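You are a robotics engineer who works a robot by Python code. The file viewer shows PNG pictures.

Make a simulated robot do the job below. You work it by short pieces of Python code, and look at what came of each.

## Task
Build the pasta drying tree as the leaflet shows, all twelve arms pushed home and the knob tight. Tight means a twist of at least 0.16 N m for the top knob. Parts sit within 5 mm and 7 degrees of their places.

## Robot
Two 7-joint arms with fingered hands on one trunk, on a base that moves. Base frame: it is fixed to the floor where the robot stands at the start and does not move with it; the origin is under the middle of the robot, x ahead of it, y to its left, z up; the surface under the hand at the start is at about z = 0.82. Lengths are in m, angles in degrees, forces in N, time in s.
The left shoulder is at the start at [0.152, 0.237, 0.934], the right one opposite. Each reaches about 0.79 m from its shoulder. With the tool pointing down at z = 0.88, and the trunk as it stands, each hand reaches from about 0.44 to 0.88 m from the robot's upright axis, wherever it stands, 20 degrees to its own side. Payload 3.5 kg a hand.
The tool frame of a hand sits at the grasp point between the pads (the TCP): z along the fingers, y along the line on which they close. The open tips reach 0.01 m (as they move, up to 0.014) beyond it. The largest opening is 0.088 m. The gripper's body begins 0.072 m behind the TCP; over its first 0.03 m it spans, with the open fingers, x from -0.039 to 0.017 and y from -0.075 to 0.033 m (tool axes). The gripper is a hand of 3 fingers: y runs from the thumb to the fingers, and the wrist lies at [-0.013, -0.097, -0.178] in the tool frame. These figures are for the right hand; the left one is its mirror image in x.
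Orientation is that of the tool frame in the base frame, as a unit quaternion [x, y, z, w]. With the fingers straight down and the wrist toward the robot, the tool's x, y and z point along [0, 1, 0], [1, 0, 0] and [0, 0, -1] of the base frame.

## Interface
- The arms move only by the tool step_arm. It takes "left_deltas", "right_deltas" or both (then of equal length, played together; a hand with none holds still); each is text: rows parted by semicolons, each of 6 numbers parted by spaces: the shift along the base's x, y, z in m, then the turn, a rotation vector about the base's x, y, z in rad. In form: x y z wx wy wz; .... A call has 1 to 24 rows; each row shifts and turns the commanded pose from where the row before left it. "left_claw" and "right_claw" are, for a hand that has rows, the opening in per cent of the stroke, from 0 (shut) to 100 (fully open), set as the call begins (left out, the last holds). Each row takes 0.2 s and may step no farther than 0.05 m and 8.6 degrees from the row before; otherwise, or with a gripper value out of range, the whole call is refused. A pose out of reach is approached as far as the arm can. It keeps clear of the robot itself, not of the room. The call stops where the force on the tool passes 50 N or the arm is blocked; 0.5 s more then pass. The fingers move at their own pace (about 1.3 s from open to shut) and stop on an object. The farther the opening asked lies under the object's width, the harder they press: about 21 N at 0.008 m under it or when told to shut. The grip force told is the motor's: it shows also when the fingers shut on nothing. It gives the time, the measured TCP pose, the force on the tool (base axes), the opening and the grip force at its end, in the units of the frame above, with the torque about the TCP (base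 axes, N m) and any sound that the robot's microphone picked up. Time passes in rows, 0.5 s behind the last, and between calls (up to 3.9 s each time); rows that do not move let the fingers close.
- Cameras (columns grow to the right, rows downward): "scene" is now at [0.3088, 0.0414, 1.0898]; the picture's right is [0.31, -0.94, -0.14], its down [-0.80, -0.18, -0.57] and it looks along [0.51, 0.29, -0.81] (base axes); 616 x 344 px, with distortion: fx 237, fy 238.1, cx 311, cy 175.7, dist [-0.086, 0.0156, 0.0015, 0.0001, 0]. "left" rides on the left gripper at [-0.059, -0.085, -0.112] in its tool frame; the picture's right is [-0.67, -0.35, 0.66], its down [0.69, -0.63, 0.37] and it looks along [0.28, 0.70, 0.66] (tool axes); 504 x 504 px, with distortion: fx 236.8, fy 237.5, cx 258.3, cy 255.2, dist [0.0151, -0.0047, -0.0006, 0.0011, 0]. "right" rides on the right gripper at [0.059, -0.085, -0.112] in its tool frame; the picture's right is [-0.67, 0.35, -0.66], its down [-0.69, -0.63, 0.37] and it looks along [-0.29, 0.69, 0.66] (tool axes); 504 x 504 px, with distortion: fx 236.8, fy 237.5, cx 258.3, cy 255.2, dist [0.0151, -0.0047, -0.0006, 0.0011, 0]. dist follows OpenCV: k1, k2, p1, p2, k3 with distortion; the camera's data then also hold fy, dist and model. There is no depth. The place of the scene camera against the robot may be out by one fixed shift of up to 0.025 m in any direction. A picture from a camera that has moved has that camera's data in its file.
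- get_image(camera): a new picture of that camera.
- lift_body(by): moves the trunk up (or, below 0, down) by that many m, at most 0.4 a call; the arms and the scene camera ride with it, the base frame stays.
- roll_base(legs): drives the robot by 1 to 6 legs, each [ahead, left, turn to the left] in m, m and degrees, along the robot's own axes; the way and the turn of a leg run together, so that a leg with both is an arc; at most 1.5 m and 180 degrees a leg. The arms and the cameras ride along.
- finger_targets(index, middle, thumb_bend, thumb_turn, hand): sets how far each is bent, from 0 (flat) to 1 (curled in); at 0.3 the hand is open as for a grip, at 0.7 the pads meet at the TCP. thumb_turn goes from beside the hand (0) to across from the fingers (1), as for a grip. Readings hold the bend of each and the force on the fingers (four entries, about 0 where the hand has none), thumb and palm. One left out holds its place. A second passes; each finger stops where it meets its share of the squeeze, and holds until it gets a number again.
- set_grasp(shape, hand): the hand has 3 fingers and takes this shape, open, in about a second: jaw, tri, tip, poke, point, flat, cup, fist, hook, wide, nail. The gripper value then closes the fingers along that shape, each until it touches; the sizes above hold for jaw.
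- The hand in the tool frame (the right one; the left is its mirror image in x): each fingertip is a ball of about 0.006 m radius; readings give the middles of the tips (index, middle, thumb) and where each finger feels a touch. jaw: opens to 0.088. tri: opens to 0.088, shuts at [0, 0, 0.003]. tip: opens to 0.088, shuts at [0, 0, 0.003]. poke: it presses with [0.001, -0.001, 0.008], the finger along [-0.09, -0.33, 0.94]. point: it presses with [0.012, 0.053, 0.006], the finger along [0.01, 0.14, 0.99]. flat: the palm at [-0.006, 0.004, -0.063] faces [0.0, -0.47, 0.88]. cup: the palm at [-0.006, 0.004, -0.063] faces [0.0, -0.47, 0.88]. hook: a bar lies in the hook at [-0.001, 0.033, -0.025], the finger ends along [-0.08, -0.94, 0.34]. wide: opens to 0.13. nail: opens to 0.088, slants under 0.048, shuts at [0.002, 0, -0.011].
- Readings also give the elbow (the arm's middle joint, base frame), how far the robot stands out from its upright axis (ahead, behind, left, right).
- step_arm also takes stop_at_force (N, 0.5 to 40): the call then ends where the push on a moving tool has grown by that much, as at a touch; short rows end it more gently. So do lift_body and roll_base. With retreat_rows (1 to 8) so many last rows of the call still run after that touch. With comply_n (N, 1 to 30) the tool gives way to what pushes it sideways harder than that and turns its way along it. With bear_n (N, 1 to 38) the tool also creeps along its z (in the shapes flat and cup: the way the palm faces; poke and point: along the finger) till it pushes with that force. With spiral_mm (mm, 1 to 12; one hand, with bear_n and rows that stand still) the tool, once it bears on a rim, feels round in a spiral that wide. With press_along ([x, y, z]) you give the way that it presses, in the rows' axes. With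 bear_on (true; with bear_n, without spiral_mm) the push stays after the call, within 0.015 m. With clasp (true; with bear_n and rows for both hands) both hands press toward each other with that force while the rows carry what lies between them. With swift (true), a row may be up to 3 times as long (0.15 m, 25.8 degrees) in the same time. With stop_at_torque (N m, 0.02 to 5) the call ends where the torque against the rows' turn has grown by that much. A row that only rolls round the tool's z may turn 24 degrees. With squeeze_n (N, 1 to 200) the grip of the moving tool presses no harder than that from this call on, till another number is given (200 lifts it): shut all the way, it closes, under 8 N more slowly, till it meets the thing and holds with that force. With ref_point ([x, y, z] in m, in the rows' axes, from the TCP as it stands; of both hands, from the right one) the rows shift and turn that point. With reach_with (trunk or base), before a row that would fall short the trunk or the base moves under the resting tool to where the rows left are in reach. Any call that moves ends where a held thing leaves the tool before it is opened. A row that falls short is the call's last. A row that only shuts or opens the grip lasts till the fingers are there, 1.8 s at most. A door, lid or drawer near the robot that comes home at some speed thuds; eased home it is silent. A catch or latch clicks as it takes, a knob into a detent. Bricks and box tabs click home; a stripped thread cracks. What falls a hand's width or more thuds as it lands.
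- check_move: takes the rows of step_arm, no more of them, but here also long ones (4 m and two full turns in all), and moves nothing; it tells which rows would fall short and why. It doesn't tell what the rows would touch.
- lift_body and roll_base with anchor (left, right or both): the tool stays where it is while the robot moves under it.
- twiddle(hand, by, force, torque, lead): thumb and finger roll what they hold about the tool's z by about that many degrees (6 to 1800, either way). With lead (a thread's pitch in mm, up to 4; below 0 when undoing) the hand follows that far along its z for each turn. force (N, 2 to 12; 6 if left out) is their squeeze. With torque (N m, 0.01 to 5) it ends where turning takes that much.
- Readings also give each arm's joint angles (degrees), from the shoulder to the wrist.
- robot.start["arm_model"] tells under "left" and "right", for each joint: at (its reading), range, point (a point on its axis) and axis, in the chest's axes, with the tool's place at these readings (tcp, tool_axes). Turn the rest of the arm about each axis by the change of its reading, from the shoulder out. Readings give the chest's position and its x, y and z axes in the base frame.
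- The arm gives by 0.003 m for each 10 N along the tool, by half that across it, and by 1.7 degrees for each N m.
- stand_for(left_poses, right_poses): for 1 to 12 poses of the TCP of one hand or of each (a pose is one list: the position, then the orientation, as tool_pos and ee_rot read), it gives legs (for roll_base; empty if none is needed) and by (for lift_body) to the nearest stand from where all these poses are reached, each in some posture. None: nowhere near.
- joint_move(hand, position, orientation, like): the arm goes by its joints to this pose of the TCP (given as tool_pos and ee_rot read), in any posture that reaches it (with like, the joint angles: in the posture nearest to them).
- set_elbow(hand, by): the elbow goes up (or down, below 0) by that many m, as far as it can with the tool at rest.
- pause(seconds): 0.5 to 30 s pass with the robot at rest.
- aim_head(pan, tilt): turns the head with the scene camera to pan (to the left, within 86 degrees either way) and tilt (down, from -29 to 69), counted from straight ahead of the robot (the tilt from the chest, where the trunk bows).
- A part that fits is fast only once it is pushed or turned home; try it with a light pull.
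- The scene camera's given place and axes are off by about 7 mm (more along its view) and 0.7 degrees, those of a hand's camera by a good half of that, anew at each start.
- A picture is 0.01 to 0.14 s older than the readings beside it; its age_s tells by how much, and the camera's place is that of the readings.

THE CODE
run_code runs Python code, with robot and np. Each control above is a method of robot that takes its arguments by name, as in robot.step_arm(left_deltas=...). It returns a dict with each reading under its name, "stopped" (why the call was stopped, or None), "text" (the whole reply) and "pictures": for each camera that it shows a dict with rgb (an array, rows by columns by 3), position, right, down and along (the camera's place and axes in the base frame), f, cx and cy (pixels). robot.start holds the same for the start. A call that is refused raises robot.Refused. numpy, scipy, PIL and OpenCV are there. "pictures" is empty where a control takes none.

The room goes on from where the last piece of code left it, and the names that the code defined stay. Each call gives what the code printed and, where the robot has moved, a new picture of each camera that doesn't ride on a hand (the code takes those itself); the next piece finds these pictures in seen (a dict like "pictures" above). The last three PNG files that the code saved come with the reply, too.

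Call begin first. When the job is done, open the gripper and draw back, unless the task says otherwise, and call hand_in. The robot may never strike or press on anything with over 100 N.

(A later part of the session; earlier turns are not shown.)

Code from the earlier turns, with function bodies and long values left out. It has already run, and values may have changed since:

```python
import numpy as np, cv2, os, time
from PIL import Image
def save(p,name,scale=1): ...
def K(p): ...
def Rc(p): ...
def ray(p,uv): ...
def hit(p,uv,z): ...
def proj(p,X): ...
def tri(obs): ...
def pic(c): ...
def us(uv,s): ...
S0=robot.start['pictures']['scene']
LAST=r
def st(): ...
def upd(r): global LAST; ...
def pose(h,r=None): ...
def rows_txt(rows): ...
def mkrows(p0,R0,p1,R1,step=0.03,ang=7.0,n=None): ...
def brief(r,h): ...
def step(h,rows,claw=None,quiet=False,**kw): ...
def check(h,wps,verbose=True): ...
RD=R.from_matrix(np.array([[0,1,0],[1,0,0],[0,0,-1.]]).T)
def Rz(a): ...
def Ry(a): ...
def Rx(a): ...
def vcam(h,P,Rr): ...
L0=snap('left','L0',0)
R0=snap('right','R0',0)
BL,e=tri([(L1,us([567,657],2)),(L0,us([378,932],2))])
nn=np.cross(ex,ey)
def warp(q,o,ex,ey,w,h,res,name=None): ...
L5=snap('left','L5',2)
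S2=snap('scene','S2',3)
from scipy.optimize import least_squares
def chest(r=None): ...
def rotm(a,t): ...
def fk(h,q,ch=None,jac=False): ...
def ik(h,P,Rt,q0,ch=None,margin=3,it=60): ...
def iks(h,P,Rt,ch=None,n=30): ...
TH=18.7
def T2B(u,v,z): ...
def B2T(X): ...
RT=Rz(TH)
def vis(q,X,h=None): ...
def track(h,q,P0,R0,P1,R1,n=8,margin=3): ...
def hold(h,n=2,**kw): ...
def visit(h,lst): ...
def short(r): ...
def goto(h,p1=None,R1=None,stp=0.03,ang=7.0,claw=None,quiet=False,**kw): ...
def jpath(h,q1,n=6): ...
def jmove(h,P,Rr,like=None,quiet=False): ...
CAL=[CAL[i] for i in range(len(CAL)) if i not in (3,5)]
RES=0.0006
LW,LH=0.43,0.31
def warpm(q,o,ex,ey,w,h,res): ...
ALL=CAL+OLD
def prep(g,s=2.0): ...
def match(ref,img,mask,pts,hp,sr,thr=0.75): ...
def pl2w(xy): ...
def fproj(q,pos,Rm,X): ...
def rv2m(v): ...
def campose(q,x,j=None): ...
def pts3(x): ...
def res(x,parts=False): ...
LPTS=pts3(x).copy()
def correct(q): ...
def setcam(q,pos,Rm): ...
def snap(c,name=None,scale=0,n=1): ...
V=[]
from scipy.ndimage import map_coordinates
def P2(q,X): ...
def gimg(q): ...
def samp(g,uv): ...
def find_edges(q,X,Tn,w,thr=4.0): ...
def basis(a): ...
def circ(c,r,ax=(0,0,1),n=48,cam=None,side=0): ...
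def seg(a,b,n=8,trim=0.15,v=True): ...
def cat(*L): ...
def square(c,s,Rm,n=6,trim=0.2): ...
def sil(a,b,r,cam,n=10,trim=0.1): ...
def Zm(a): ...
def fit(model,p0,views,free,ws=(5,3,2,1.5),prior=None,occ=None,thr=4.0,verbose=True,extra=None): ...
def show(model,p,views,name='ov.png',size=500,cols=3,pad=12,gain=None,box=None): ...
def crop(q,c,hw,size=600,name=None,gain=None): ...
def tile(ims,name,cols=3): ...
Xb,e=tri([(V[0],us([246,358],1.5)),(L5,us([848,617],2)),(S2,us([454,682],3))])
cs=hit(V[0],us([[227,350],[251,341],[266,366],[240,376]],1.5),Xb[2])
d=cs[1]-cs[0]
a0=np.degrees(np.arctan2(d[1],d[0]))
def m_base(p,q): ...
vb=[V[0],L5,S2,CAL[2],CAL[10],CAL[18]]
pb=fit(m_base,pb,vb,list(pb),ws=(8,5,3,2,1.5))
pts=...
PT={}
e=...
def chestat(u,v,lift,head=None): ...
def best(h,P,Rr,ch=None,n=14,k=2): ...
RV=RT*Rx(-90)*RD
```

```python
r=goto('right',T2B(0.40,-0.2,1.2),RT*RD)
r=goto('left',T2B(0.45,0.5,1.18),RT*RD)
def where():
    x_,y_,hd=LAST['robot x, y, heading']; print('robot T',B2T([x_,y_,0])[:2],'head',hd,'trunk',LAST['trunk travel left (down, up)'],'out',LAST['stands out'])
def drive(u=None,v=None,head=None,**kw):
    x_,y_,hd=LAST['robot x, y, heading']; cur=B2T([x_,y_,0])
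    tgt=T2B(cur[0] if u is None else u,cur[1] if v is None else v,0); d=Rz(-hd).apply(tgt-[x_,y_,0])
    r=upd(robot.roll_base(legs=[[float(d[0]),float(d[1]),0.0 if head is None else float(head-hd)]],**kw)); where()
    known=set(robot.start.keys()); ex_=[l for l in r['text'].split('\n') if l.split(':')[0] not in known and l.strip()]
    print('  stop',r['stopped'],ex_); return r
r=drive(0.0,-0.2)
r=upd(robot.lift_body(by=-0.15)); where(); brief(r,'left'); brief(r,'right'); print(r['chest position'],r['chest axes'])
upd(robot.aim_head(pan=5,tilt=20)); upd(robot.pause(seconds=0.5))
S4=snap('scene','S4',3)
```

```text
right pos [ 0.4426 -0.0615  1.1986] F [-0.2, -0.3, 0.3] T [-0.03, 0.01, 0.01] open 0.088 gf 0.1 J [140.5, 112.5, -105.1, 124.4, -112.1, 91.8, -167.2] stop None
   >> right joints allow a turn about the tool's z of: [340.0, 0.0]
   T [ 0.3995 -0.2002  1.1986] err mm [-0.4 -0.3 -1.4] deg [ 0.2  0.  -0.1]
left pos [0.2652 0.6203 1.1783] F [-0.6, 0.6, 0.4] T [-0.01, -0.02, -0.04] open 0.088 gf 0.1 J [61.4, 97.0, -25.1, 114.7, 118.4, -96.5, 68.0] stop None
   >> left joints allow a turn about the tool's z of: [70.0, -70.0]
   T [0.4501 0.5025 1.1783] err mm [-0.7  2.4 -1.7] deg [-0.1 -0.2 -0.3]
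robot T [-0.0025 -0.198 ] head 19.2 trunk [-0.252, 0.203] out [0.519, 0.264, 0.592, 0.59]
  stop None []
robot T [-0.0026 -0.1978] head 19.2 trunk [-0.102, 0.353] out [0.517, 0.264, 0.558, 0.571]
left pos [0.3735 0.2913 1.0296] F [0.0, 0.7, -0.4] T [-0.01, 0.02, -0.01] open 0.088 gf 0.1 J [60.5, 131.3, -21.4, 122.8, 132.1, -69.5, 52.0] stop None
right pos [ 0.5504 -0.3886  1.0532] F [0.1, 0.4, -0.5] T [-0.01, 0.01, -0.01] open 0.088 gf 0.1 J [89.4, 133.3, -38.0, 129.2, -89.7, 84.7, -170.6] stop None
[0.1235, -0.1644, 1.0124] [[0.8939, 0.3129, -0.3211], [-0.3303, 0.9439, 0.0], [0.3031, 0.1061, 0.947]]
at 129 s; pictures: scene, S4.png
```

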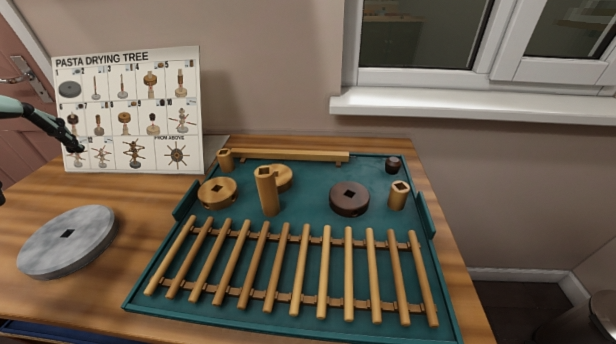

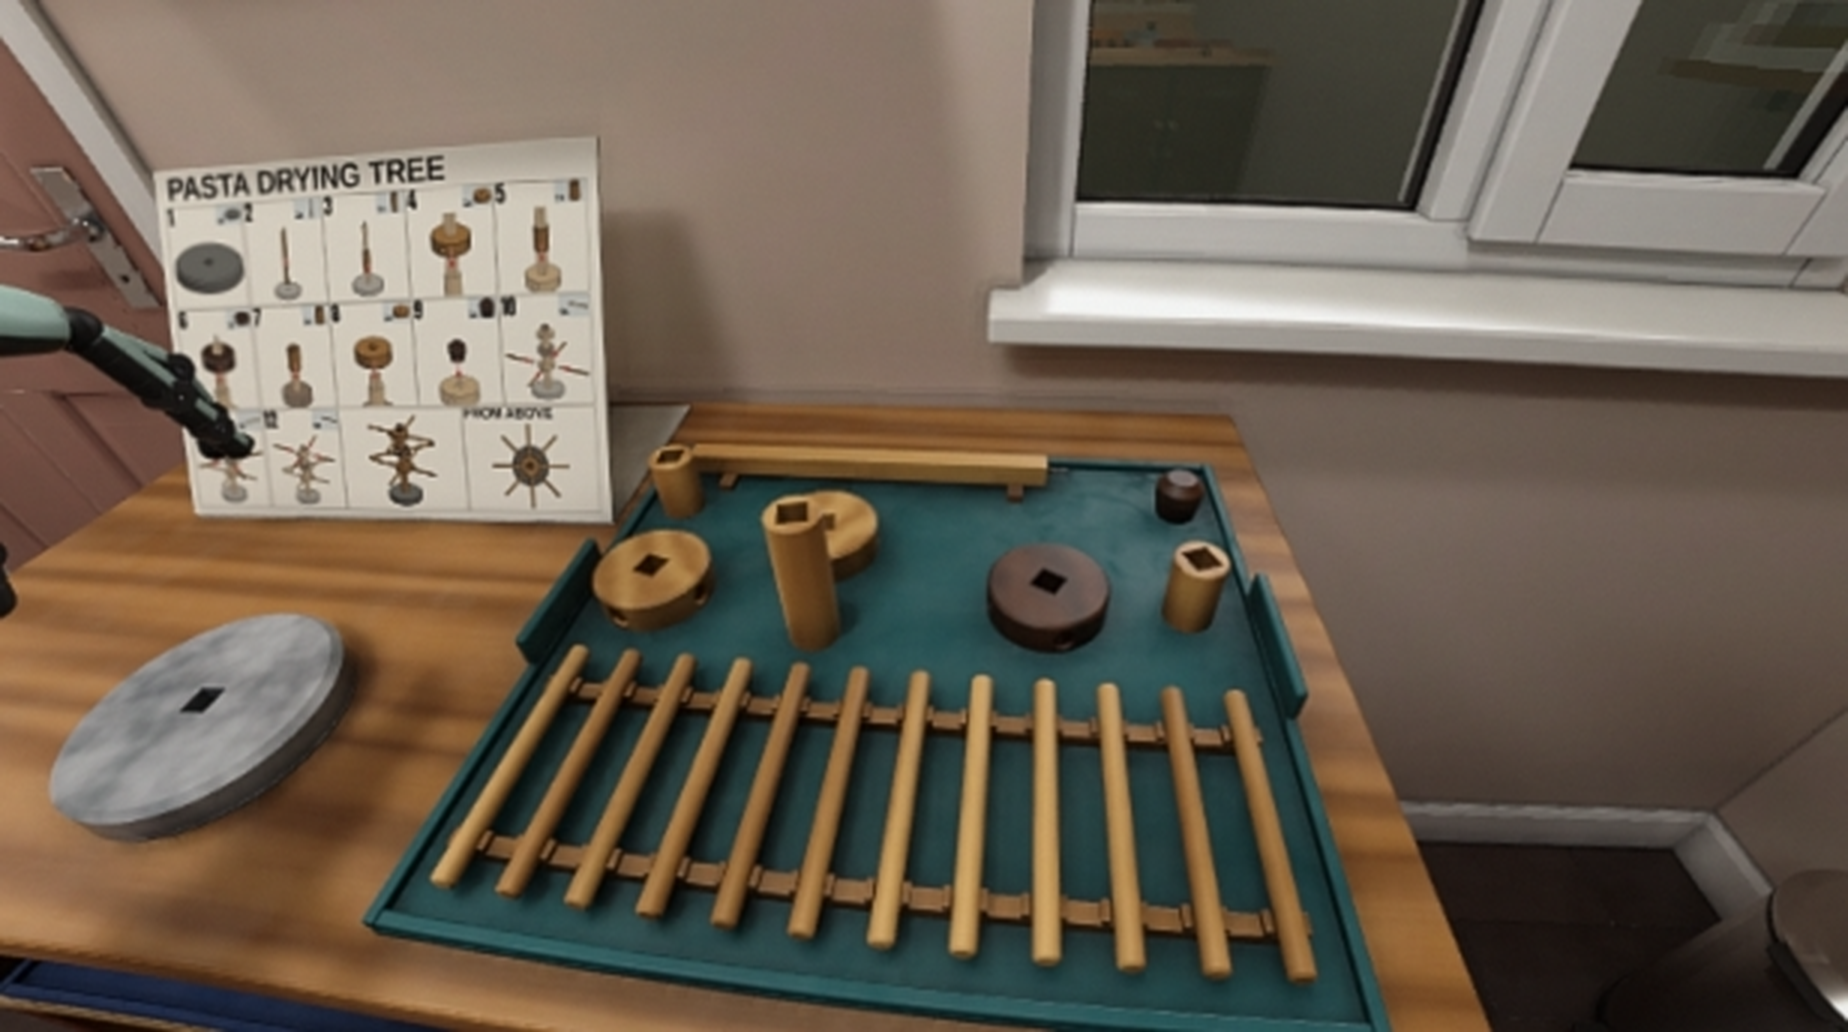

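```python
# rectified leaflet reference in true coordinates
cL=LPTS.mean(0); nL=np.linalg.svd(LPTS-cL)[2][2]; nL*=np.sign(nL@nn); exL=np.cross([0,0,1],nL); exL/=np.linalg.norm(exL); eyL=np.cross(nL,exL); oL=BL-nL*((BL-cL)@nL)
print(nL,exL,eyL,oL)
acc=0;wt=0
for q in ALL:
    if q['cam']=='scene': continue
    g,m=warpm(q,oL,exL,eyL,LW,LH,RES); m=cv2.erode(m,np.ones((31,31),np.uint8)).astype('f4'); acc=acc+prep(np.clip(g,0,255),1.0)*m; wt=wt+m
REFL=cv2.GaussianBlur(acc/np.maximum(wt,1e-3),(0,0),1.5)
FP2=np.c_[(LPTS-oL)@exL/RES,(LH-(LPTS-oL)@eyL)/RES].round()
def l2w(xy): xy=np.array(xy).reshape(-1,2); return oL+xy[:,:1]*RES*exL+(LH-xy[:,1:]*RES)*eyL
def anchor(q,sp=0.0008,sr=0.0015,verbose=True,apply=True):
    p0=np.array(q['position']);R0_=q['Rm'].copy()
    g,m=warpm(q,oL,exL,eyL,LW,LH,RES); o=match(REFL,prep(np.clip(g,0,255)),m,FP2,22,14,0.8); ks=list(o)
    if len(ks)<8:
        if verbose: print('anchor: few',len(ks))
        return None
    uv=P2(q,l2w([o[k] for k in ks])); X=l2w(FP2[ks])
    f=lambda d: np.r_[((fproj(q,p0+d[:3],rv2m(d[3:])@R0_,X)-uv)/0.2).ravel(),d[:3]/sp,d[3:]/sr]
    s=least_squares(f,np.zeros(6),x_scale=1e-3,loss='soft_l1'); d=s.x
    if apply: setcam(q,p0+d[:3],rv2m(d[3:])@R0_)
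    if verbose: print('anchor',q['cam'],len(ks),(d[:3]*1000).round(1),np.degrees(d[3:]).round(2),'med',round(float(np.median(np.abs(s.fun[:-6]))*0.2),2))
    return d
anchor(S4,0.003,0.002); anchor(V[0]); anchor(V[1]); anchor(S0); anchor(R0)
VL=[]
for uvz,yaw,tilt in [((0.62,0.07,1.0),-10,10),((0.72,-0.03,0.98),-15,10),((0.74,-0.17,0.96),-20,10),((0.62,-0.2,0.98),-20,10)]:
    r=goto('left',T2B(*uvz),RT*Rz(yaw)*Ry(tilt)*RD,quiet=True)
    if r['bad']: break
    hold('left',3); VL.append(snap('left')); print(r['left_joint angles'],B2T(r['left_elbow'])); anchor(VL[-1])
tile([cv2.resize(q['rgb'],None,fx=1.4,fy=1.4,interpolation=cv2.INTER_CUBIC) for q in VL],'v.png',2)
```

```text
[-0.8129 -0.298   0.5003] [ 0.3442 -0.9389  0.    ] [0.4698 0.1722 0.8658] [0.4764 0.7279 0.8247]
anchor scene 85 [-0.9 -0.1 -0.6] [ 0.04 -0.05  0.06] med 0.03
anchor right 54 [ 1.4  0.4 -0.2] [ 0.08  0.05 -0.03] med 0.05
anchor right 31 [ 0.3  0.5 -0.3] [ 0.05  0.01 -0.01] med 0.06
anchor scene 48 [1.1 0.3 0.5] [ 0.02 -0.06 -0.03] med 0.03
anchor: few 0
[-41.2, 146.4, 72.5, 73.4, 135.4, -81.2, 43.1] [0.2937 0.2043 1.1584]
anchor left 21 [-0.6  0.7 -0.1] [-0.05 -0.    0.04] med 0.04
left pos [0.5674 0.2628 1.0035] F [-0.2, -0.2, 0.2] T [0.05, 0.03, 0.0] open 0.088 gf 0.0 J [-51.7, 146.4, 88.1, 72.2, 129.2, -87.7, 46.7] stop None
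   >> left hand out of reach, approached as far as the arm can: row 1 (row 1: joint 2 at its end (1 is at the shoulder); short by 0.024 m and 1.0 degrees) | left joints allow a turn about the tool's z of: [10.0, 0.0]
   T [0.6217 0.067  1.0035] err mm [-124.2   60.4   23.5] deg [-0.2  0.1  4.7]
at 134 s; pictures: scene, v.png
```

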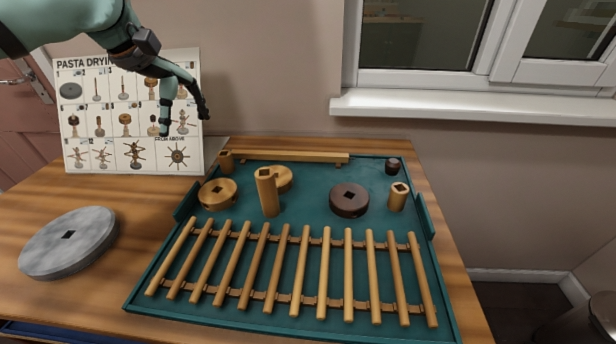

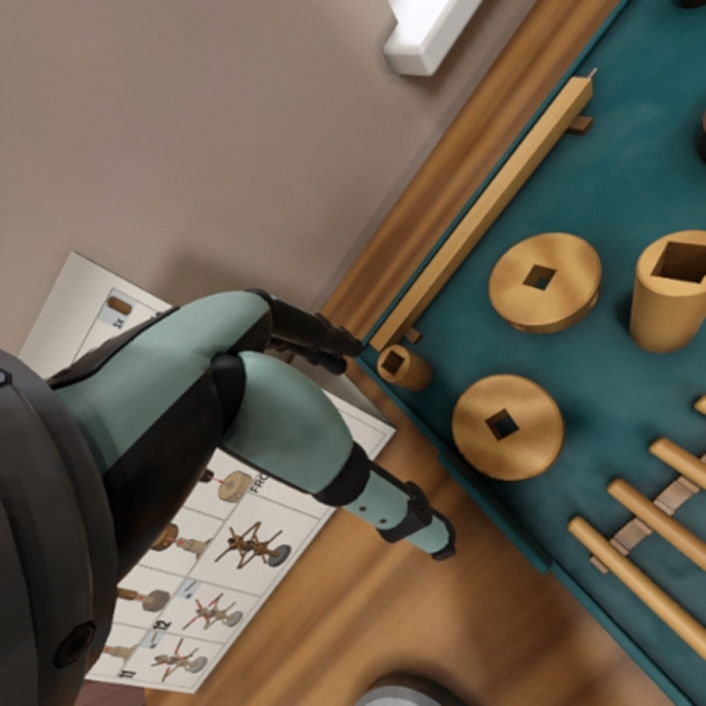

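```python
Xs,e=tri([(S4,us([990,290],3)),(S2,us([1268,120],3))]); print('sill',B2T(Xs),e)
Xs,e=tri([(S4,us([993,343],3)),(S2,us([1283,180],3))]); print('sill',B2T(Xs),e)
Xs,e=tri([(S4,us([598,138],3)),(VL[0],us([73,251],1.4))]); print('leaf TR',B2T(Xs),e)
print('table back',B2T(hit(S4,us([1230,415],3),0.82)),'tray corners',[B2T(a).round(3) for a in hit(S4,us([[365,918],[1212,465]],3),0.835)])
RTm=RT.as_matrix()
HS=np.array([[-0.013,-0.097,-0.178,0.055],[-0.013,-0.064,-0.134,0.045],[-0.013,-0.042,-0.103,0.038],[0.059,-0.085,-0.112,0.018],[0.066,-0.10,-0.128,0.026],[-0.003,0,-0.078,0.024],[0,0.03,-0.058,0.02],[-0.002,0.046,-0.03,0.018],[-0.002,0.05,-0.004,0.014],[0,-0.035,-0.06,0.022],[0,-0.047,-0.03,0.012],[0,-0.05,0,0.008]])
def spheres(h,q=None,ch=None,P=None,Ro=None):
    S=[]
    if q is not None:
        P,Ro,pts=fk(h,q,ch)
        for a,b,r_ in [(pts[2],pts[3],0.062),(pts[3],pts[4],0.058),(pts[4],pts[5],0.052)]:
            for s in np.linspace(0,1,5): S.append(np.r_[a+(b-a)*s,r_])
    H=HS.copy()
    if h=='left': H[:,0]*=-1
    S+=list(np.c_[P+H[:,:3]@Ro.T,H[:,3]]); return np.array(S)
def dbox(X,lo,hi):
    d=np.maximum(np.array(lo)-X,X-np.array(hi)); return np.linalg.norm(np.maximum(d,0),axis=1)+np.minimum(d.max(1),0)
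def dcyl(X,c,r_,z0,z1):
    d=np.c_[np.linalg.norm(X[:,:2]-np.array(c)[:2],axis=1)-r_,np.maximum(z0-X[:,2],X[:,2]-z1)]; return np.linalg.norm(np.maximum(d,0),axis=1)+np.minimum(d.max(1),0)
def dseg(X,a,b,r_):
    a=np.array(a);b=np.array(b); s=np.clip((X-a)@(b-a)/((b-a)@(b-a)),0,1); return np.linalg.norm(X-a-s[:,None]*(b-a),axis=1)-r_
LM=np.array([exL,eyL,nL]).T
OBST={'table':lambda X:dbox(X@RTm,[0.355,-0.43,0],[0.95,0.70,0.82]),
 'wall':lambda X:0.95-(X@RTm)[:,0],
 'sill':lambda X:dbox(X@RTm,[0.88,-1.5,0.9],[1.1,-0.17,0.97]),
 'shelf':lambda X:dbox(X@RTm,[0.72,-0.15,1.36],[1.1,0.75,2.0]),
 'leaflet':lambda X:dbox((X-oL)@LM,[0,0,-0.02],[0.425,0.305,0]),
 'base':lambda X:dcyl(X,[pb['x'],pb['y']],0.08,0.82,0.846)}
def addcyl(k,c,r_,z0,z1): OBST[k]=lambda X:dcyl(X,c,r_,z0,z1)
for k,r_ in [('hubA',.041),('hubB',.041),('hubD',.041),('long',.017),('sA',.017),('sB',.017),('knob',.018)]: addcyl(k,PT[k],r_,0.82,PT[k][2])
OBST['rack']=lambda X:dbox(X@RTm,[0.38,-0.36,0.82],[0.55,0.08,0.85])
def clear(h,q=None,ch=None,skip=(),other=True,P=None,Ro=None):
    S=spheres(h,q,ch,P,Ro); out={}
    for k,f in OBST.items():
        if k not in skip: out[k]=(f(S[:,:3])-S[:,3]).min()
    if other and ch is None:
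        o='left' if h=='right' else 'right'; S2_=spheres(o,LAST[o+'_joint angles'])
        out['other']=(np.linalg.norm(S[:,None,:3]-S2_[None,:,:3],axis=2)-S[:,None,3]-S2_[None,:,3]).min()
    k=min(out,key=out.get); return round(float(out[k]),3),k
def jclear(h,q1,q0=None,skip=()):
    q0=np.array(LAST[h+'_joint angles'] if q0 is None else q0); return min(clear(h,q0+(np.array(q1)-q0)*s,skip=skip) for s in np.linspace(0,1,15))
def opts(h,P,Rr,ch=None,n=24,k=4,skip=()):
    o=iks(h,np.array(P),Rr,ch,n); out=[]
    for a,q in o:
        if all(np.abs(q-b).max()>20 for b in out): out.append(q); 
        else: continue
        print('  ',len(out)-1,round(a),q.round().astype(int).tolist(),'elb',B2T(fk(h,q,ch)[2][3]).round(2),clear(h,q,ch,skip),'path',jclear(h,q,skip=skip) if ch is None else '')
        if len(out)>=k: break
    if not out: print('   none')
    return out
print(clear('left',LAST['left_joint angles']))
o=opts('left',T2B(0.62,-0.03,1.08),RT*RD,k=6)
o2=opts('left',T2B(0.76,-0.09,0.845),RT*RD,k=6,skip=('table',))
```

```text
sill [ 0.9196 -0.1761  0.9311] [array([0.1, 0.2]), array([-0.1, -0.2])]
sill [ 0.876  -0.1803  0.8993] [array([-0.1, -0.1]), array([0.1, 0.2])]
leaf TR [0.8498 0.1281 1.0822] [array([-0. , -0.2]), array([0.4, 0.2])]
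table back [ 0.8977 -0.413   0.82  ] tray corners [array([0.378, 0.104, 0.835]), array([ 0.786, -0.369,  0.835])]
(0.112, 'leaflet')
   0 48 [116, 61, -56, 87, 114, -116, 89] elb [0.37 0.18 1.12] (0.147, 'long') path (0.105, 'leaflet')
   1 37 [133, 65, -83, 87, 118, -96, 81] elb [0.34 0.19 1.18] (0.147, 'long') path (0.1, 'leaflet')
   2 12 [114, -11, 51, 87, 13, -152, 37] elb [ 0.38 -0.12  1.03] (0.115, 'rack') path (-0.015, 'table')
   3 6 [150, -17, 109, 87, -58, -97, -10] elb [ 0.31 -0.17  1.15] (0.147, 'long') path (-0.001, 'table')
   4 3 [116, 61, -55, 87, -143, 116, -169] elb [0.37 0.18 1.12] (0.147, 'long') path (0.062, 'shelf')
   5 3 [111, -9, 45, 87, 63, 161, 85] elb [ 0.39 -0.1   1.02] (0.105, 'rack') path (-0.015, 'table')
   0 51 [111, 36, -90, 53, 95, -64, 66] elb [0.42 0.08 1.05] (-0.002, 'hubB') path (-0.031, 'sA')
   1 51 [96, 31, -52, 53, 73, -83, 64] elb [0.42 0.07 0.98] (-0.002, 'hubB') path (-0.023, 'leaflet')
   2 46 [90, 23, -28, 52, 57, -93, 58] elb [0.42 0.05 0.95] (-0.002, 'hubB') path (-0.022, 'base')
   3 13 [128, -9, 134, 52, -85, -51, -6] elb [ 0.38 -0.12  1.07] (-0.002, 'hubB') path (-0.063, 'base')
   4 12 [97, -11, 55, 53, -17, -87, 18] elb [ 0.39 -0.09  0.94] (-0.002, 'hubB') path (-0.054, 'base')
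   5 10 [121, -13, 113, 53, -64, -62, -3] elb [ 0.38 -0.13  1.03] (-0.002, 'hubB') path (-0.067, 'base')
at 134 s; pictures: none, as the robot has not moved
```

```python
r=jmove('left',T2B(0.62,-0.03,1.08),RT*RD,o[1])
for uvz,yaw,tilt in [((0.73,-0.03,0.97),0,10),((0.74,-0.17,0.96),-10,5),((0.63,-0.21,1.0),-20,5),((0.62,-0.03,1.02),-10,15)]:
    r=goto('left',T2B(*uvz),RT*Rz(yaw)*Ry(tilt)*RD,quiet=True)
    if r['bad']: break
    hold('left',3); VL.append(snap('left')); print(r['left_joint angles'],B2T(r['left_elbow']),clear('left',r['left_joint angles'])); anchor(VL[-1])
tile([cv2.resize(q['rgb'],None,fx=1.4,fy=1.4,interpolation=cv2.INTER_CUBIC) for q in VL[1:]],'v.png',2)
```

```text
left pos [0.5973 0.1703 1.0807] F [0.5, -1.1, 1.2] T [0.02, 0.01, -0.01] open 0.088 gf 0.2 J [132.8, 65.3, -80.6, 87.7, 118.8, -99.1, 82.6] stop None
   err mm [ 0.4 -0.1  0.7] deg [-0.   0.2  0.1]
[119.0, 44.8, -78.9, 50.3, 115.0, -91.8, 59.0] [0.4069 0.1072 1.106 ] (0.09, 'long')
anchor left 22 [0.4 0.5 0.5] [-0.04 -0.02  0.  ] med 0.08
[121.6, 23.4, -75.4, 32.0, 109.1, -86.0, 51.1] [ 0.4144 -0.0056  1.0928] (0.078, 'sill')
anchor: few 0
[127.7, 39.7, -78.7, 74.0, 114.9, -88.3, 70.7] [0.4023 0.0701 1.1417] (0.125, 'long')
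anchor: few 0
[126.5, 62.0, -80.7, 80.3, 130.2, -101.3, 67.7] [0.3598 0.1778 1.1499] (0.099, 'long')
anchor left 25 [-0.1  0.5 -0.1] [-0.05 -0.01 -0.02] med 0.04
at 149 s; pictures: scene, v.png
```

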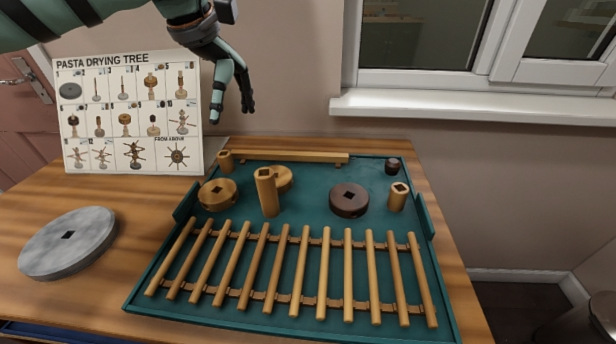

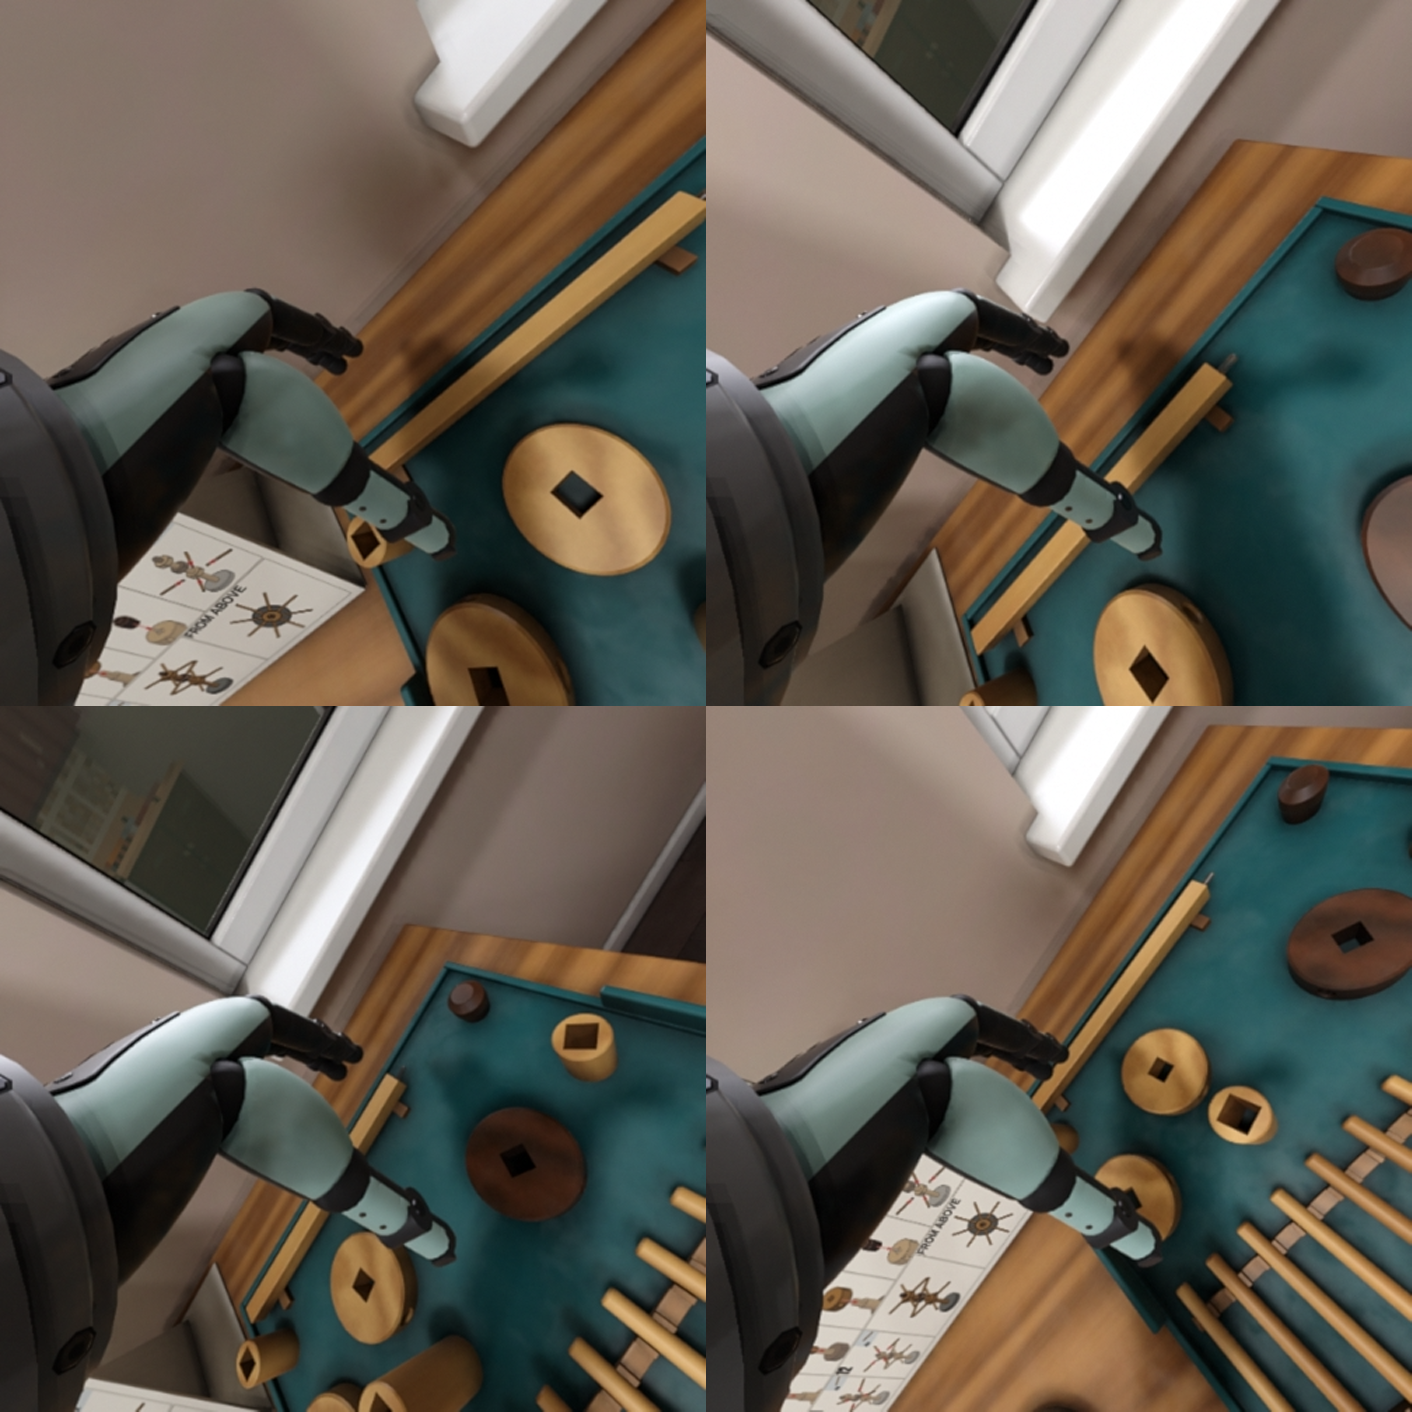

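```python
def box(c,Rm,size,cam,n=(4,4,20),silonly=False):
    out=[]; hs=np.array(size)/2; loc=Rm.T@(cam-c)
    for k in range(3):
        i,j=[a for a in range(3) if a!=k]
        for si in (1,-1):
            for sj in (1,-1):
                a=np.zeros(3); a[i]=si*hs[i]; a[j]=sj*hs[j]; b=a.copy(); a[k]=-hs[k]; b[k]=hs[k]
                v1=si*loc[i]>hs[i]; v2=sj*loc[j]>hs[j]
                out.append(seg(c+Rm@a,c+Rm@b,n[k],0.2 if n[k]<8 else 0.02,(v1!=v2) if silonly else (v1 or v2)))
    return cat(*out)
def m_post(p,q):
    Rm=Zm(p['a'])@rv2m([np.pi/2,0,0])  # post z -> -y
    c=np.array([p['x'],p['y'],p['z']])
    return box(c,Rm,[p['s'],p['s'],p['L']],q['position'])
A1,e=tri([(VL[0],us([381,349],1.4)),(VL[2],us([978-706,648],1.4)),(VL[3],us([254,1316-706],1.4))]);print(B2T(A1),e)
A2,e=tri([(VL[0],us([582,82],1.4)),(VL[2],us([1215-706,372],1.4)),(VL[3],us([395,1081-706],1.4)),(S4,us([1047,462],3))]);print(B2T(A2),e)
c=(A1+A2)/2; d=A1-A2
pp=dict(x=c[0],y=c[1],z=c[2]-0.006,a=np.degrees(np.arctan2(d[1],d[0]))-90,s=0.018,L=np.linalg.norm(d))
vp=VL+[S4]
pp=fit(m_post,pp,vp,list(pp),ws=(4,3,2,1.5,1.5)); show(m_post,pp,vp); print(B2T([pp['x'],pp['y'],pp['z']]))
```

```text
[0.7552 0.0671 0.8497] [array([-0.5, -0.7]), array([ 1.1, -1.4]), array([-0.3,  1.8])]
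[ 0.7537 -0.2266  0.8514] [array([ 0.8, -1.2]), array([0.3, 0.2]), array([-1.3, -0.9]), array([-0.5,  0.9])]
{'x': 0.7437, 'y': 0.1676, 'z': 0.8444, 'a': 17.8304, 's': 0.0176, 'L': 0.2967}
   n [72, 52, 59, 62, 50, 74] inl [65, 50, 13, 54, 43, 68] med [0.18, 0.17, 1.02, 0.26, 0.21, 0.21]
[ 0.7582 -0.0797  0.8444]
at 149 s; pictures: ov.png
```

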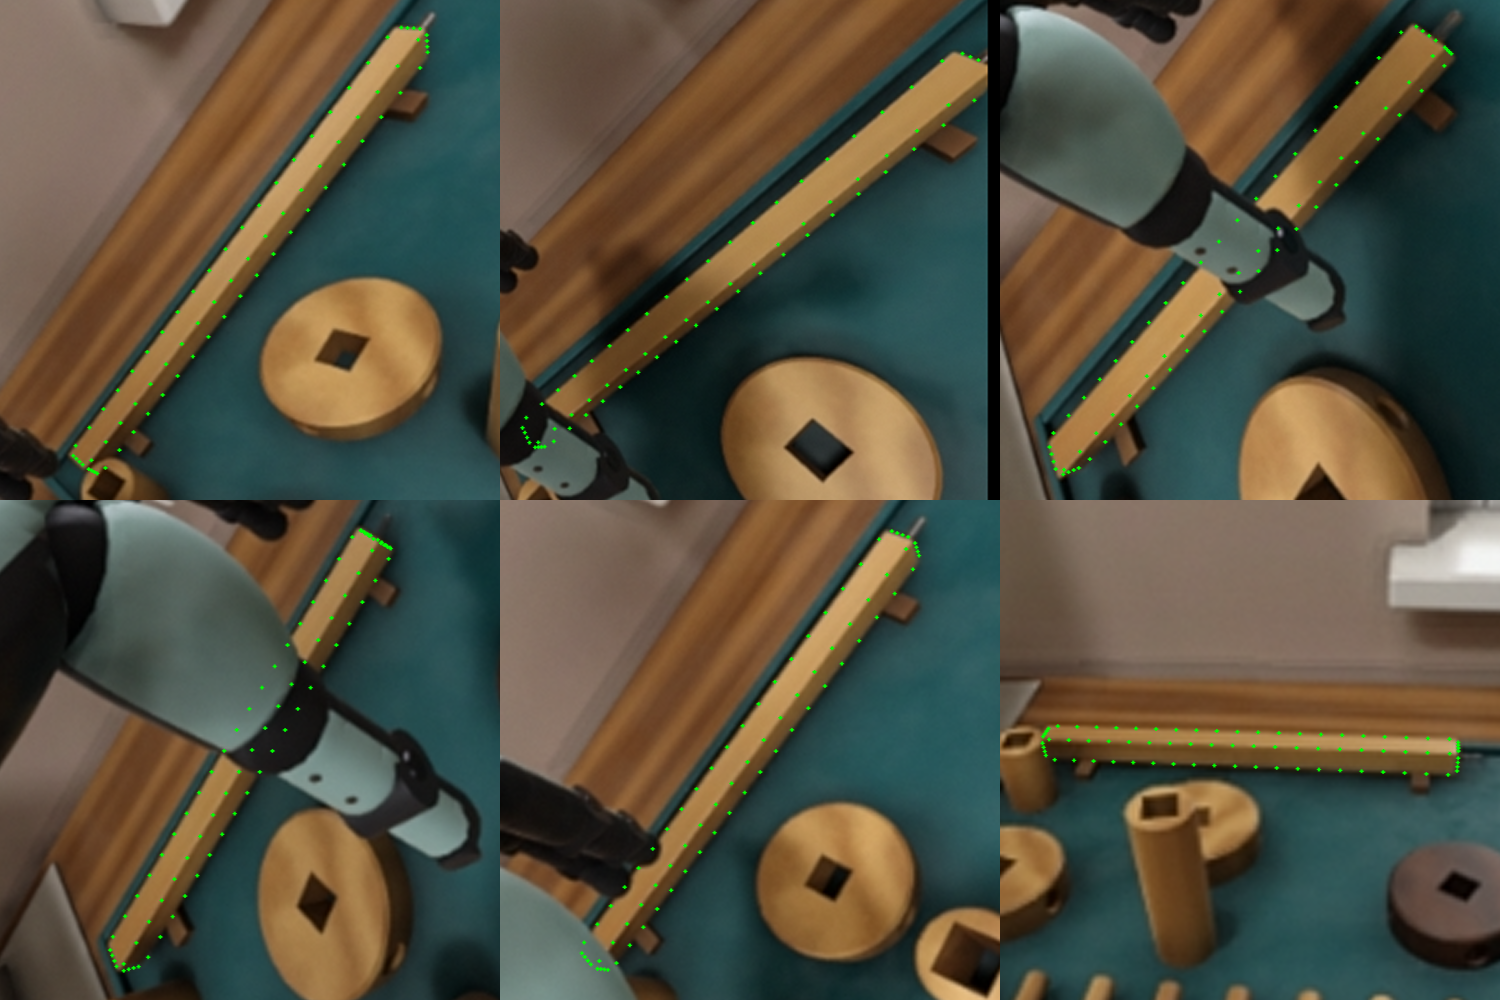

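```python
def m_round(p,q):
    c=np.array([p['x'],p['y'],p['z']]); cam=q['position']; b=c-[0,0,p['h']]
    return cat(square(c,p['s'],Zm(p['a'])),circ(c,p['r'],n=36),circ(b,p['r'],n=36,cam=cam,side=1),sil(c,b,p['r'],cam,5))
def scan_a(p,views):
    sc=[]; As=np.arange(0,90,2.)
    for a in As:
        t=0
        for q in views:
            X,T,v=square([p['x'],p['y'],p['z']],p['s'],Zm(a),8,0.05)
            if not vis(q,X,q['cam']).all(): continue
            t+=find_edges(q,X,T,0.6)[3].mean()
        sc.append(t)
    return As[np.argmax(sc)]
PARTS={}; tiles=[]
cfg={'hubA':([VL[0],V[1],S4,S2,L0],0.04,0.025),'hubB':([VL[0],VL[1],VL[3],VL[4],L0],0.04,0.025),'hubD':([VL[3],VL[4],S4,S2,V[1]],0.04,0.025),
'long':([VL[4],S4,S2,L0,R0],0.017,0.10),'sA':([V[1],VL[0],VL[3],S4,R0],0.017,0.05),'sB':([VL[3],S4,S2,S0,R0],0.017,0.05)}
for k,(vs,r_,h_) in cfg.items():
    p=dict(x=PT[k][0],y=PT[k][1],z=PT[k][2],s=0.019,r=r_,h=h_); p['a']=scan_a(p,vs); print(k,end=' ')
    p=fit(m_round,p,vs,list(p),ws=(4,3,2,1.5)); PARTS[k]=p
    show(m_round,p,vs[:2],'tmp.png',size=370); tiles.append(np.array(Image.open('tmp.png')))
os.remove('tmp.png'); tile(tiles,'parts.png',2)
```

```text
hubA {'x': 0.5682, 'y': 0.242, 'z': 0.8524, 's': 0.0183, 'r': 0.0396, 'h': 0.0238, 'a': 1.8736}
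   n [77, 80, 85, 84, 84] inl [65, 66, 74, 65, 68] med [0.29, 0.2, 0.26, 0.25, 0.24]
hubB {'x': 0.6535, 'y': 0.1548, 'z': 0.8516, 's': 0.0184, 'r': 0.0399, 'h': 0.022, 'a': 27.4691}
   n [82, 65, 58, 81, 83] inl [57, 60, 27, 71, 64] med [0.25, 0.15, 0.62, 0.32, 0.34]
hubD {'x': 0.6567, 'y': -0.0151, 'z': 0.8512, 's': 0.0185, 'r': 0.0401, 'h': 0.0228, 'a': 77.4676}
   n [78, 69, 85, 84, 70] inl [64, 50, 64, 58, 50] med [0.23, 0.16, 0.34, 0.45, 0.4]
long {'x': 0.5781, 'y': 0.1186, 'z': 0.9266, 's': 0.0183, 'r': 0.0169, 'h': 0.0982, 'a': 31.6507}
   n [79, 84, 86, 86, 84] inl [75, 80, 76, 81, 32] med [0.17, 0.2, 0.32, 0.17, 1.07]
sA {'x': 0.6563, 'y': 0.2913, 'z': 0.8755, 's': 0.0182, 'r': 0.0169, 'h': 0.0482, 'a': 24.8674}
   n [85, 85, 84, 85, 86] inl [81, 80, 67, 75, 26] med [0.15, 0.18, 0.3, 0.29, 0.93]
sB {'x': 0.6863, 'y': -0.1038, 'z': 0.8771, 's': 0.0183, 'r': 0.0167, 'h': 0.0491, 'a': 41.1932}
   n [85, 86, 86, 85, 52] inl [79, 85, 65, 78, 20] med [0.2, 0.18, 0.33, 0.24, 0.86]
at 149 s; pictures: parts.png
```

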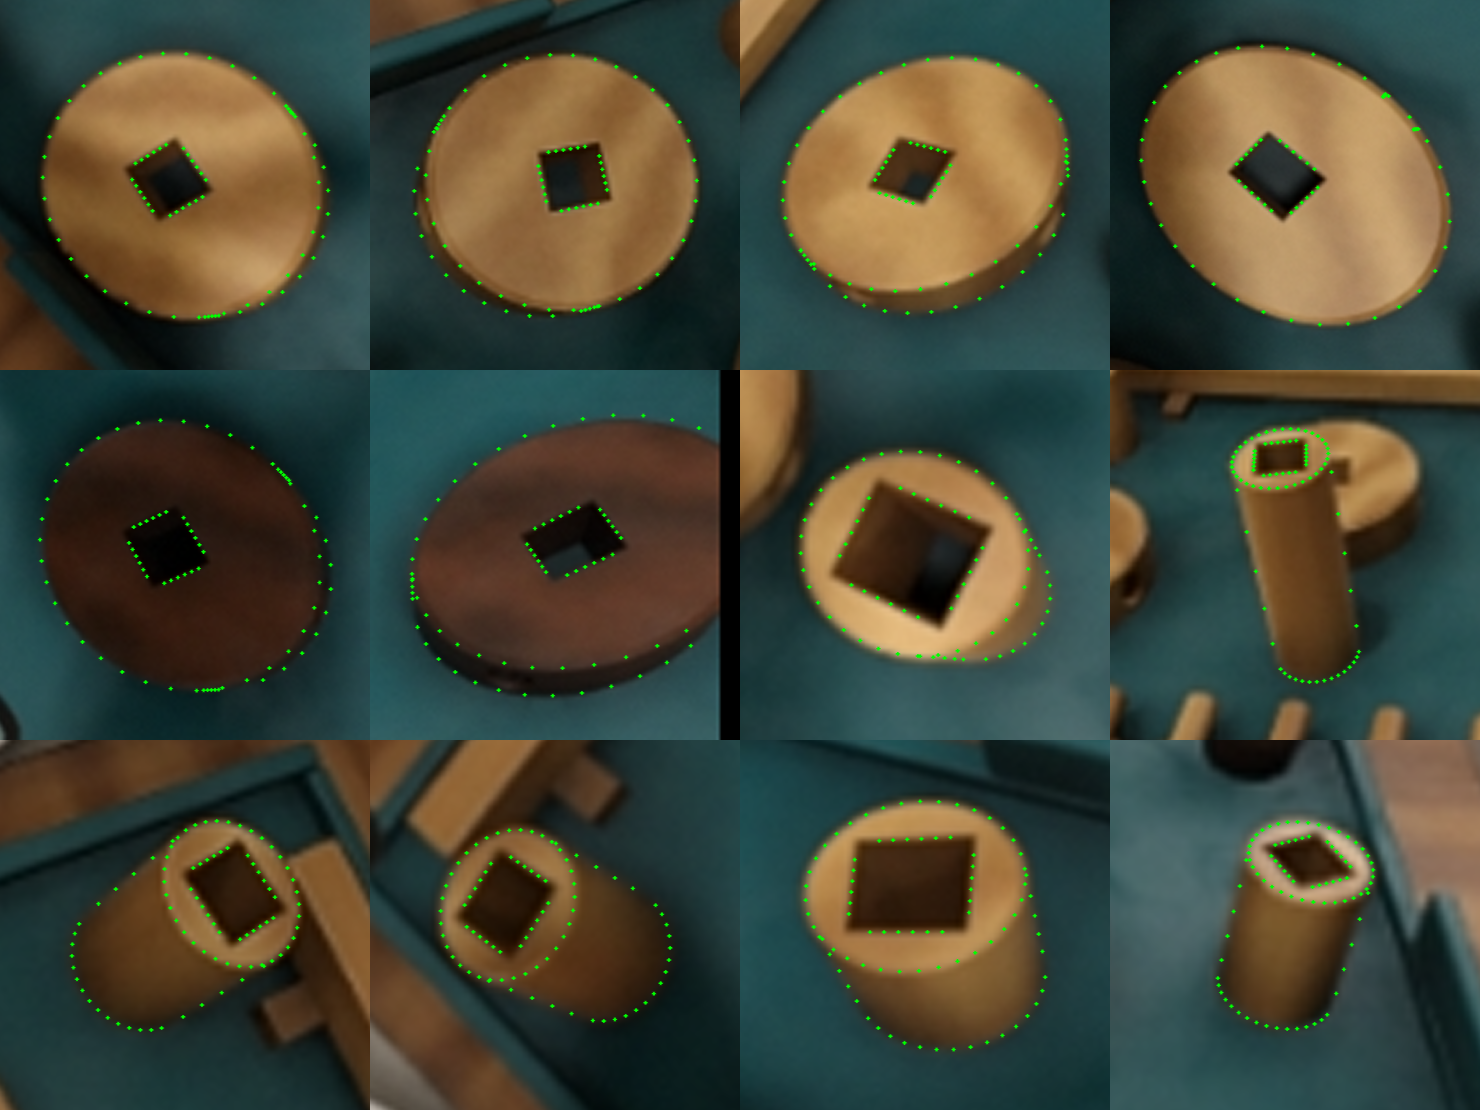

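```python
C1,e=tri([(VL[2],us([1323-706,199],1.4)),(VL[3],us([447,965-706],1.4)),(VL[4],us([1272-706,758-706],1.4)),(S4,us([1212,464],3))]); print(B2T(C1),e)
C2,e=tri([(VL[0],us([358,351],1.4)),(V[1],us([1123-756,298],1.5)),(VL[3],us([241,1305-706],1.4))]); print(B2T(C2),e)
Rp=RT*Rz(pp['a']-TH)*RD*Ry(-15)
print(B2T(Rp.apply([0,0,1])))
pc=np.array([pp['x'],pp['y'],pp['z']]); pax=Rz(pp['a']).apply([0,1,0])
Pg=pc+pax*0.015+[0,0,0.002]
o=opts('left',Pg,Rp,skip=('table','hubB'))
Rp=RT*Rz(pp['a']-TH)*RD*Ry(15)
print(B2T(Rp.apply([0,0,1])))
o=opts('left',Pg,Rp,skip=('table','hubB'))
tile([crop(VL[1],T2B(0.775,-0.08,0.84),45,700,gain=0.6),crop(VL[2],T2B(0.775,-0.21,0.84),45,700,gain=0.6)],'c.png')
```

```text
[ 0.7831 -0.3651  0.8361] [array([-0. , -0.4]), array([-0. , -1.1]), array([ 0.6, -0.9]), array([-1.1,  0.6])]
[0.7924 0.0941 0.8344] [array([-2.5,  1.2]), array([0.6, 2.7]), array([0.4, 0.4])]
[-0.0039 -0.2588 -0.9659]
   0 57 [102, 45, -76, 59, 97, -58, 59] elb [0.41 0.13 1.03] (0.057, 'long') path (0.045, 'long')
   1 56 [87, 35, -36, 58, 75, -80, 57] elb [0.41 0.11 0.95] (0.042, 'rack') path (0.042, 'rack')
   2 29 [121, 43, -118, 59, 126, -36, 48] elb [0.41 0.1  1.1 ] (0.057, 'long') path (0.021, 'long')
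   3 21 [88, -2, 41, 58, 17, -97, 26] elb [ 0.4  -0.04  0.91] (-0.001, 'rack') path (-0.001, 'rack')
[ 0.0039  0.2588 -0.9659]
   0 50 [111, 34, -87, 52, 88, -77, 66] elb [0.42 0.06 1.05] (0.049, 'long') path (0.048, 'long')
   1 50 [99, 30, -57, 52, 69, -91, 63] elb [0.42 0.06 0.99] (0.032, 'long') path (0.032, 'long')
   2 41 [89, 18, -22, 51, 43, -101, 52] elb [0.42 0.03 0.94] (0.007, 'long') path (0.007, 'long')
   3 30 [88, 7, 1, 51, 21, -101, 41] elb [ 0.41 -0.01  0.92] (-0.007, 'long') path (-0.007, 'long')
at 149 s; pictures: c.png
```

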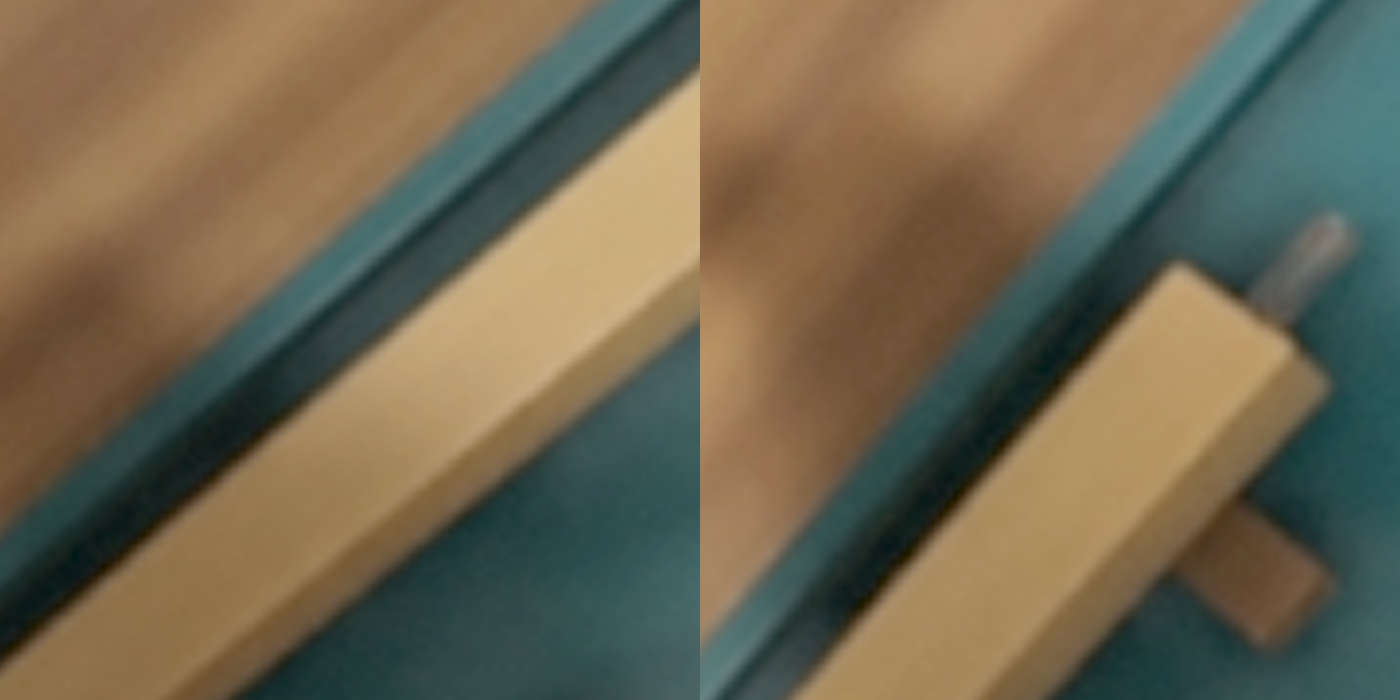

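```python
Rp=Rz(pp['a'])*RD*Ry(10)
Pg=pc+pax*0.015+[0,0,0.002]
r=goto('left',Pg+[0,0,0.11]-RT.apply([0.03,0,0]),Rp,claw=34,quiet=True)
r=goto('left',Pg+[0,0,0.035],Rp,stp=0.02); r=hold('left',3); print(r['left_fingertips'],r['left_opening'],B2T(r['left_elbow']),clear('left',r['left_joint angles'],skip=('table','hubB')))
q=snap('left','P1'); q['usemask']=True
p2=fit(m_post,pp,[q],['x','y'],ws=(3,2,1.5),prior={'x':(pp['x'],0.002),'y':(pp['y'],0.002)})
show(m_post,p2,[q],size=900)
print(pose('left')[0]-Pg)
```

```text
left pos [0.7419 0.1824 0.8806] F [0.1, -0.1, -0.4] T [-0.03, 0.04, -0.03] open 0.0314 gf 0.0 J [113.0, 37.5, -84.9, 53.9, 91.9, -77.2, 64.5] stop None
   >> left joints allow a turn about the tool's z of: [50.0, -40.0]
   T [ 0.7612 -0.0651  0.8806] err mm [ 2.8  0.6 -0.8] deg [ 0.2 -0.2 -0.3]
[[-0.005, 0.0212, 0.0028], [0.0078, 0.0209, 0.003], [0.0, -0.0218, 0.0018]] 0.0314 [0.4207 0.0783 1.0687] (0.083, 'long')
{'x': 0.7437, 'y': 0.1658}
   n [48] inl [43] med [0.15]
[0.003  0.0007 0.0343]
at 153 s; pictures: scene, ov.png
```

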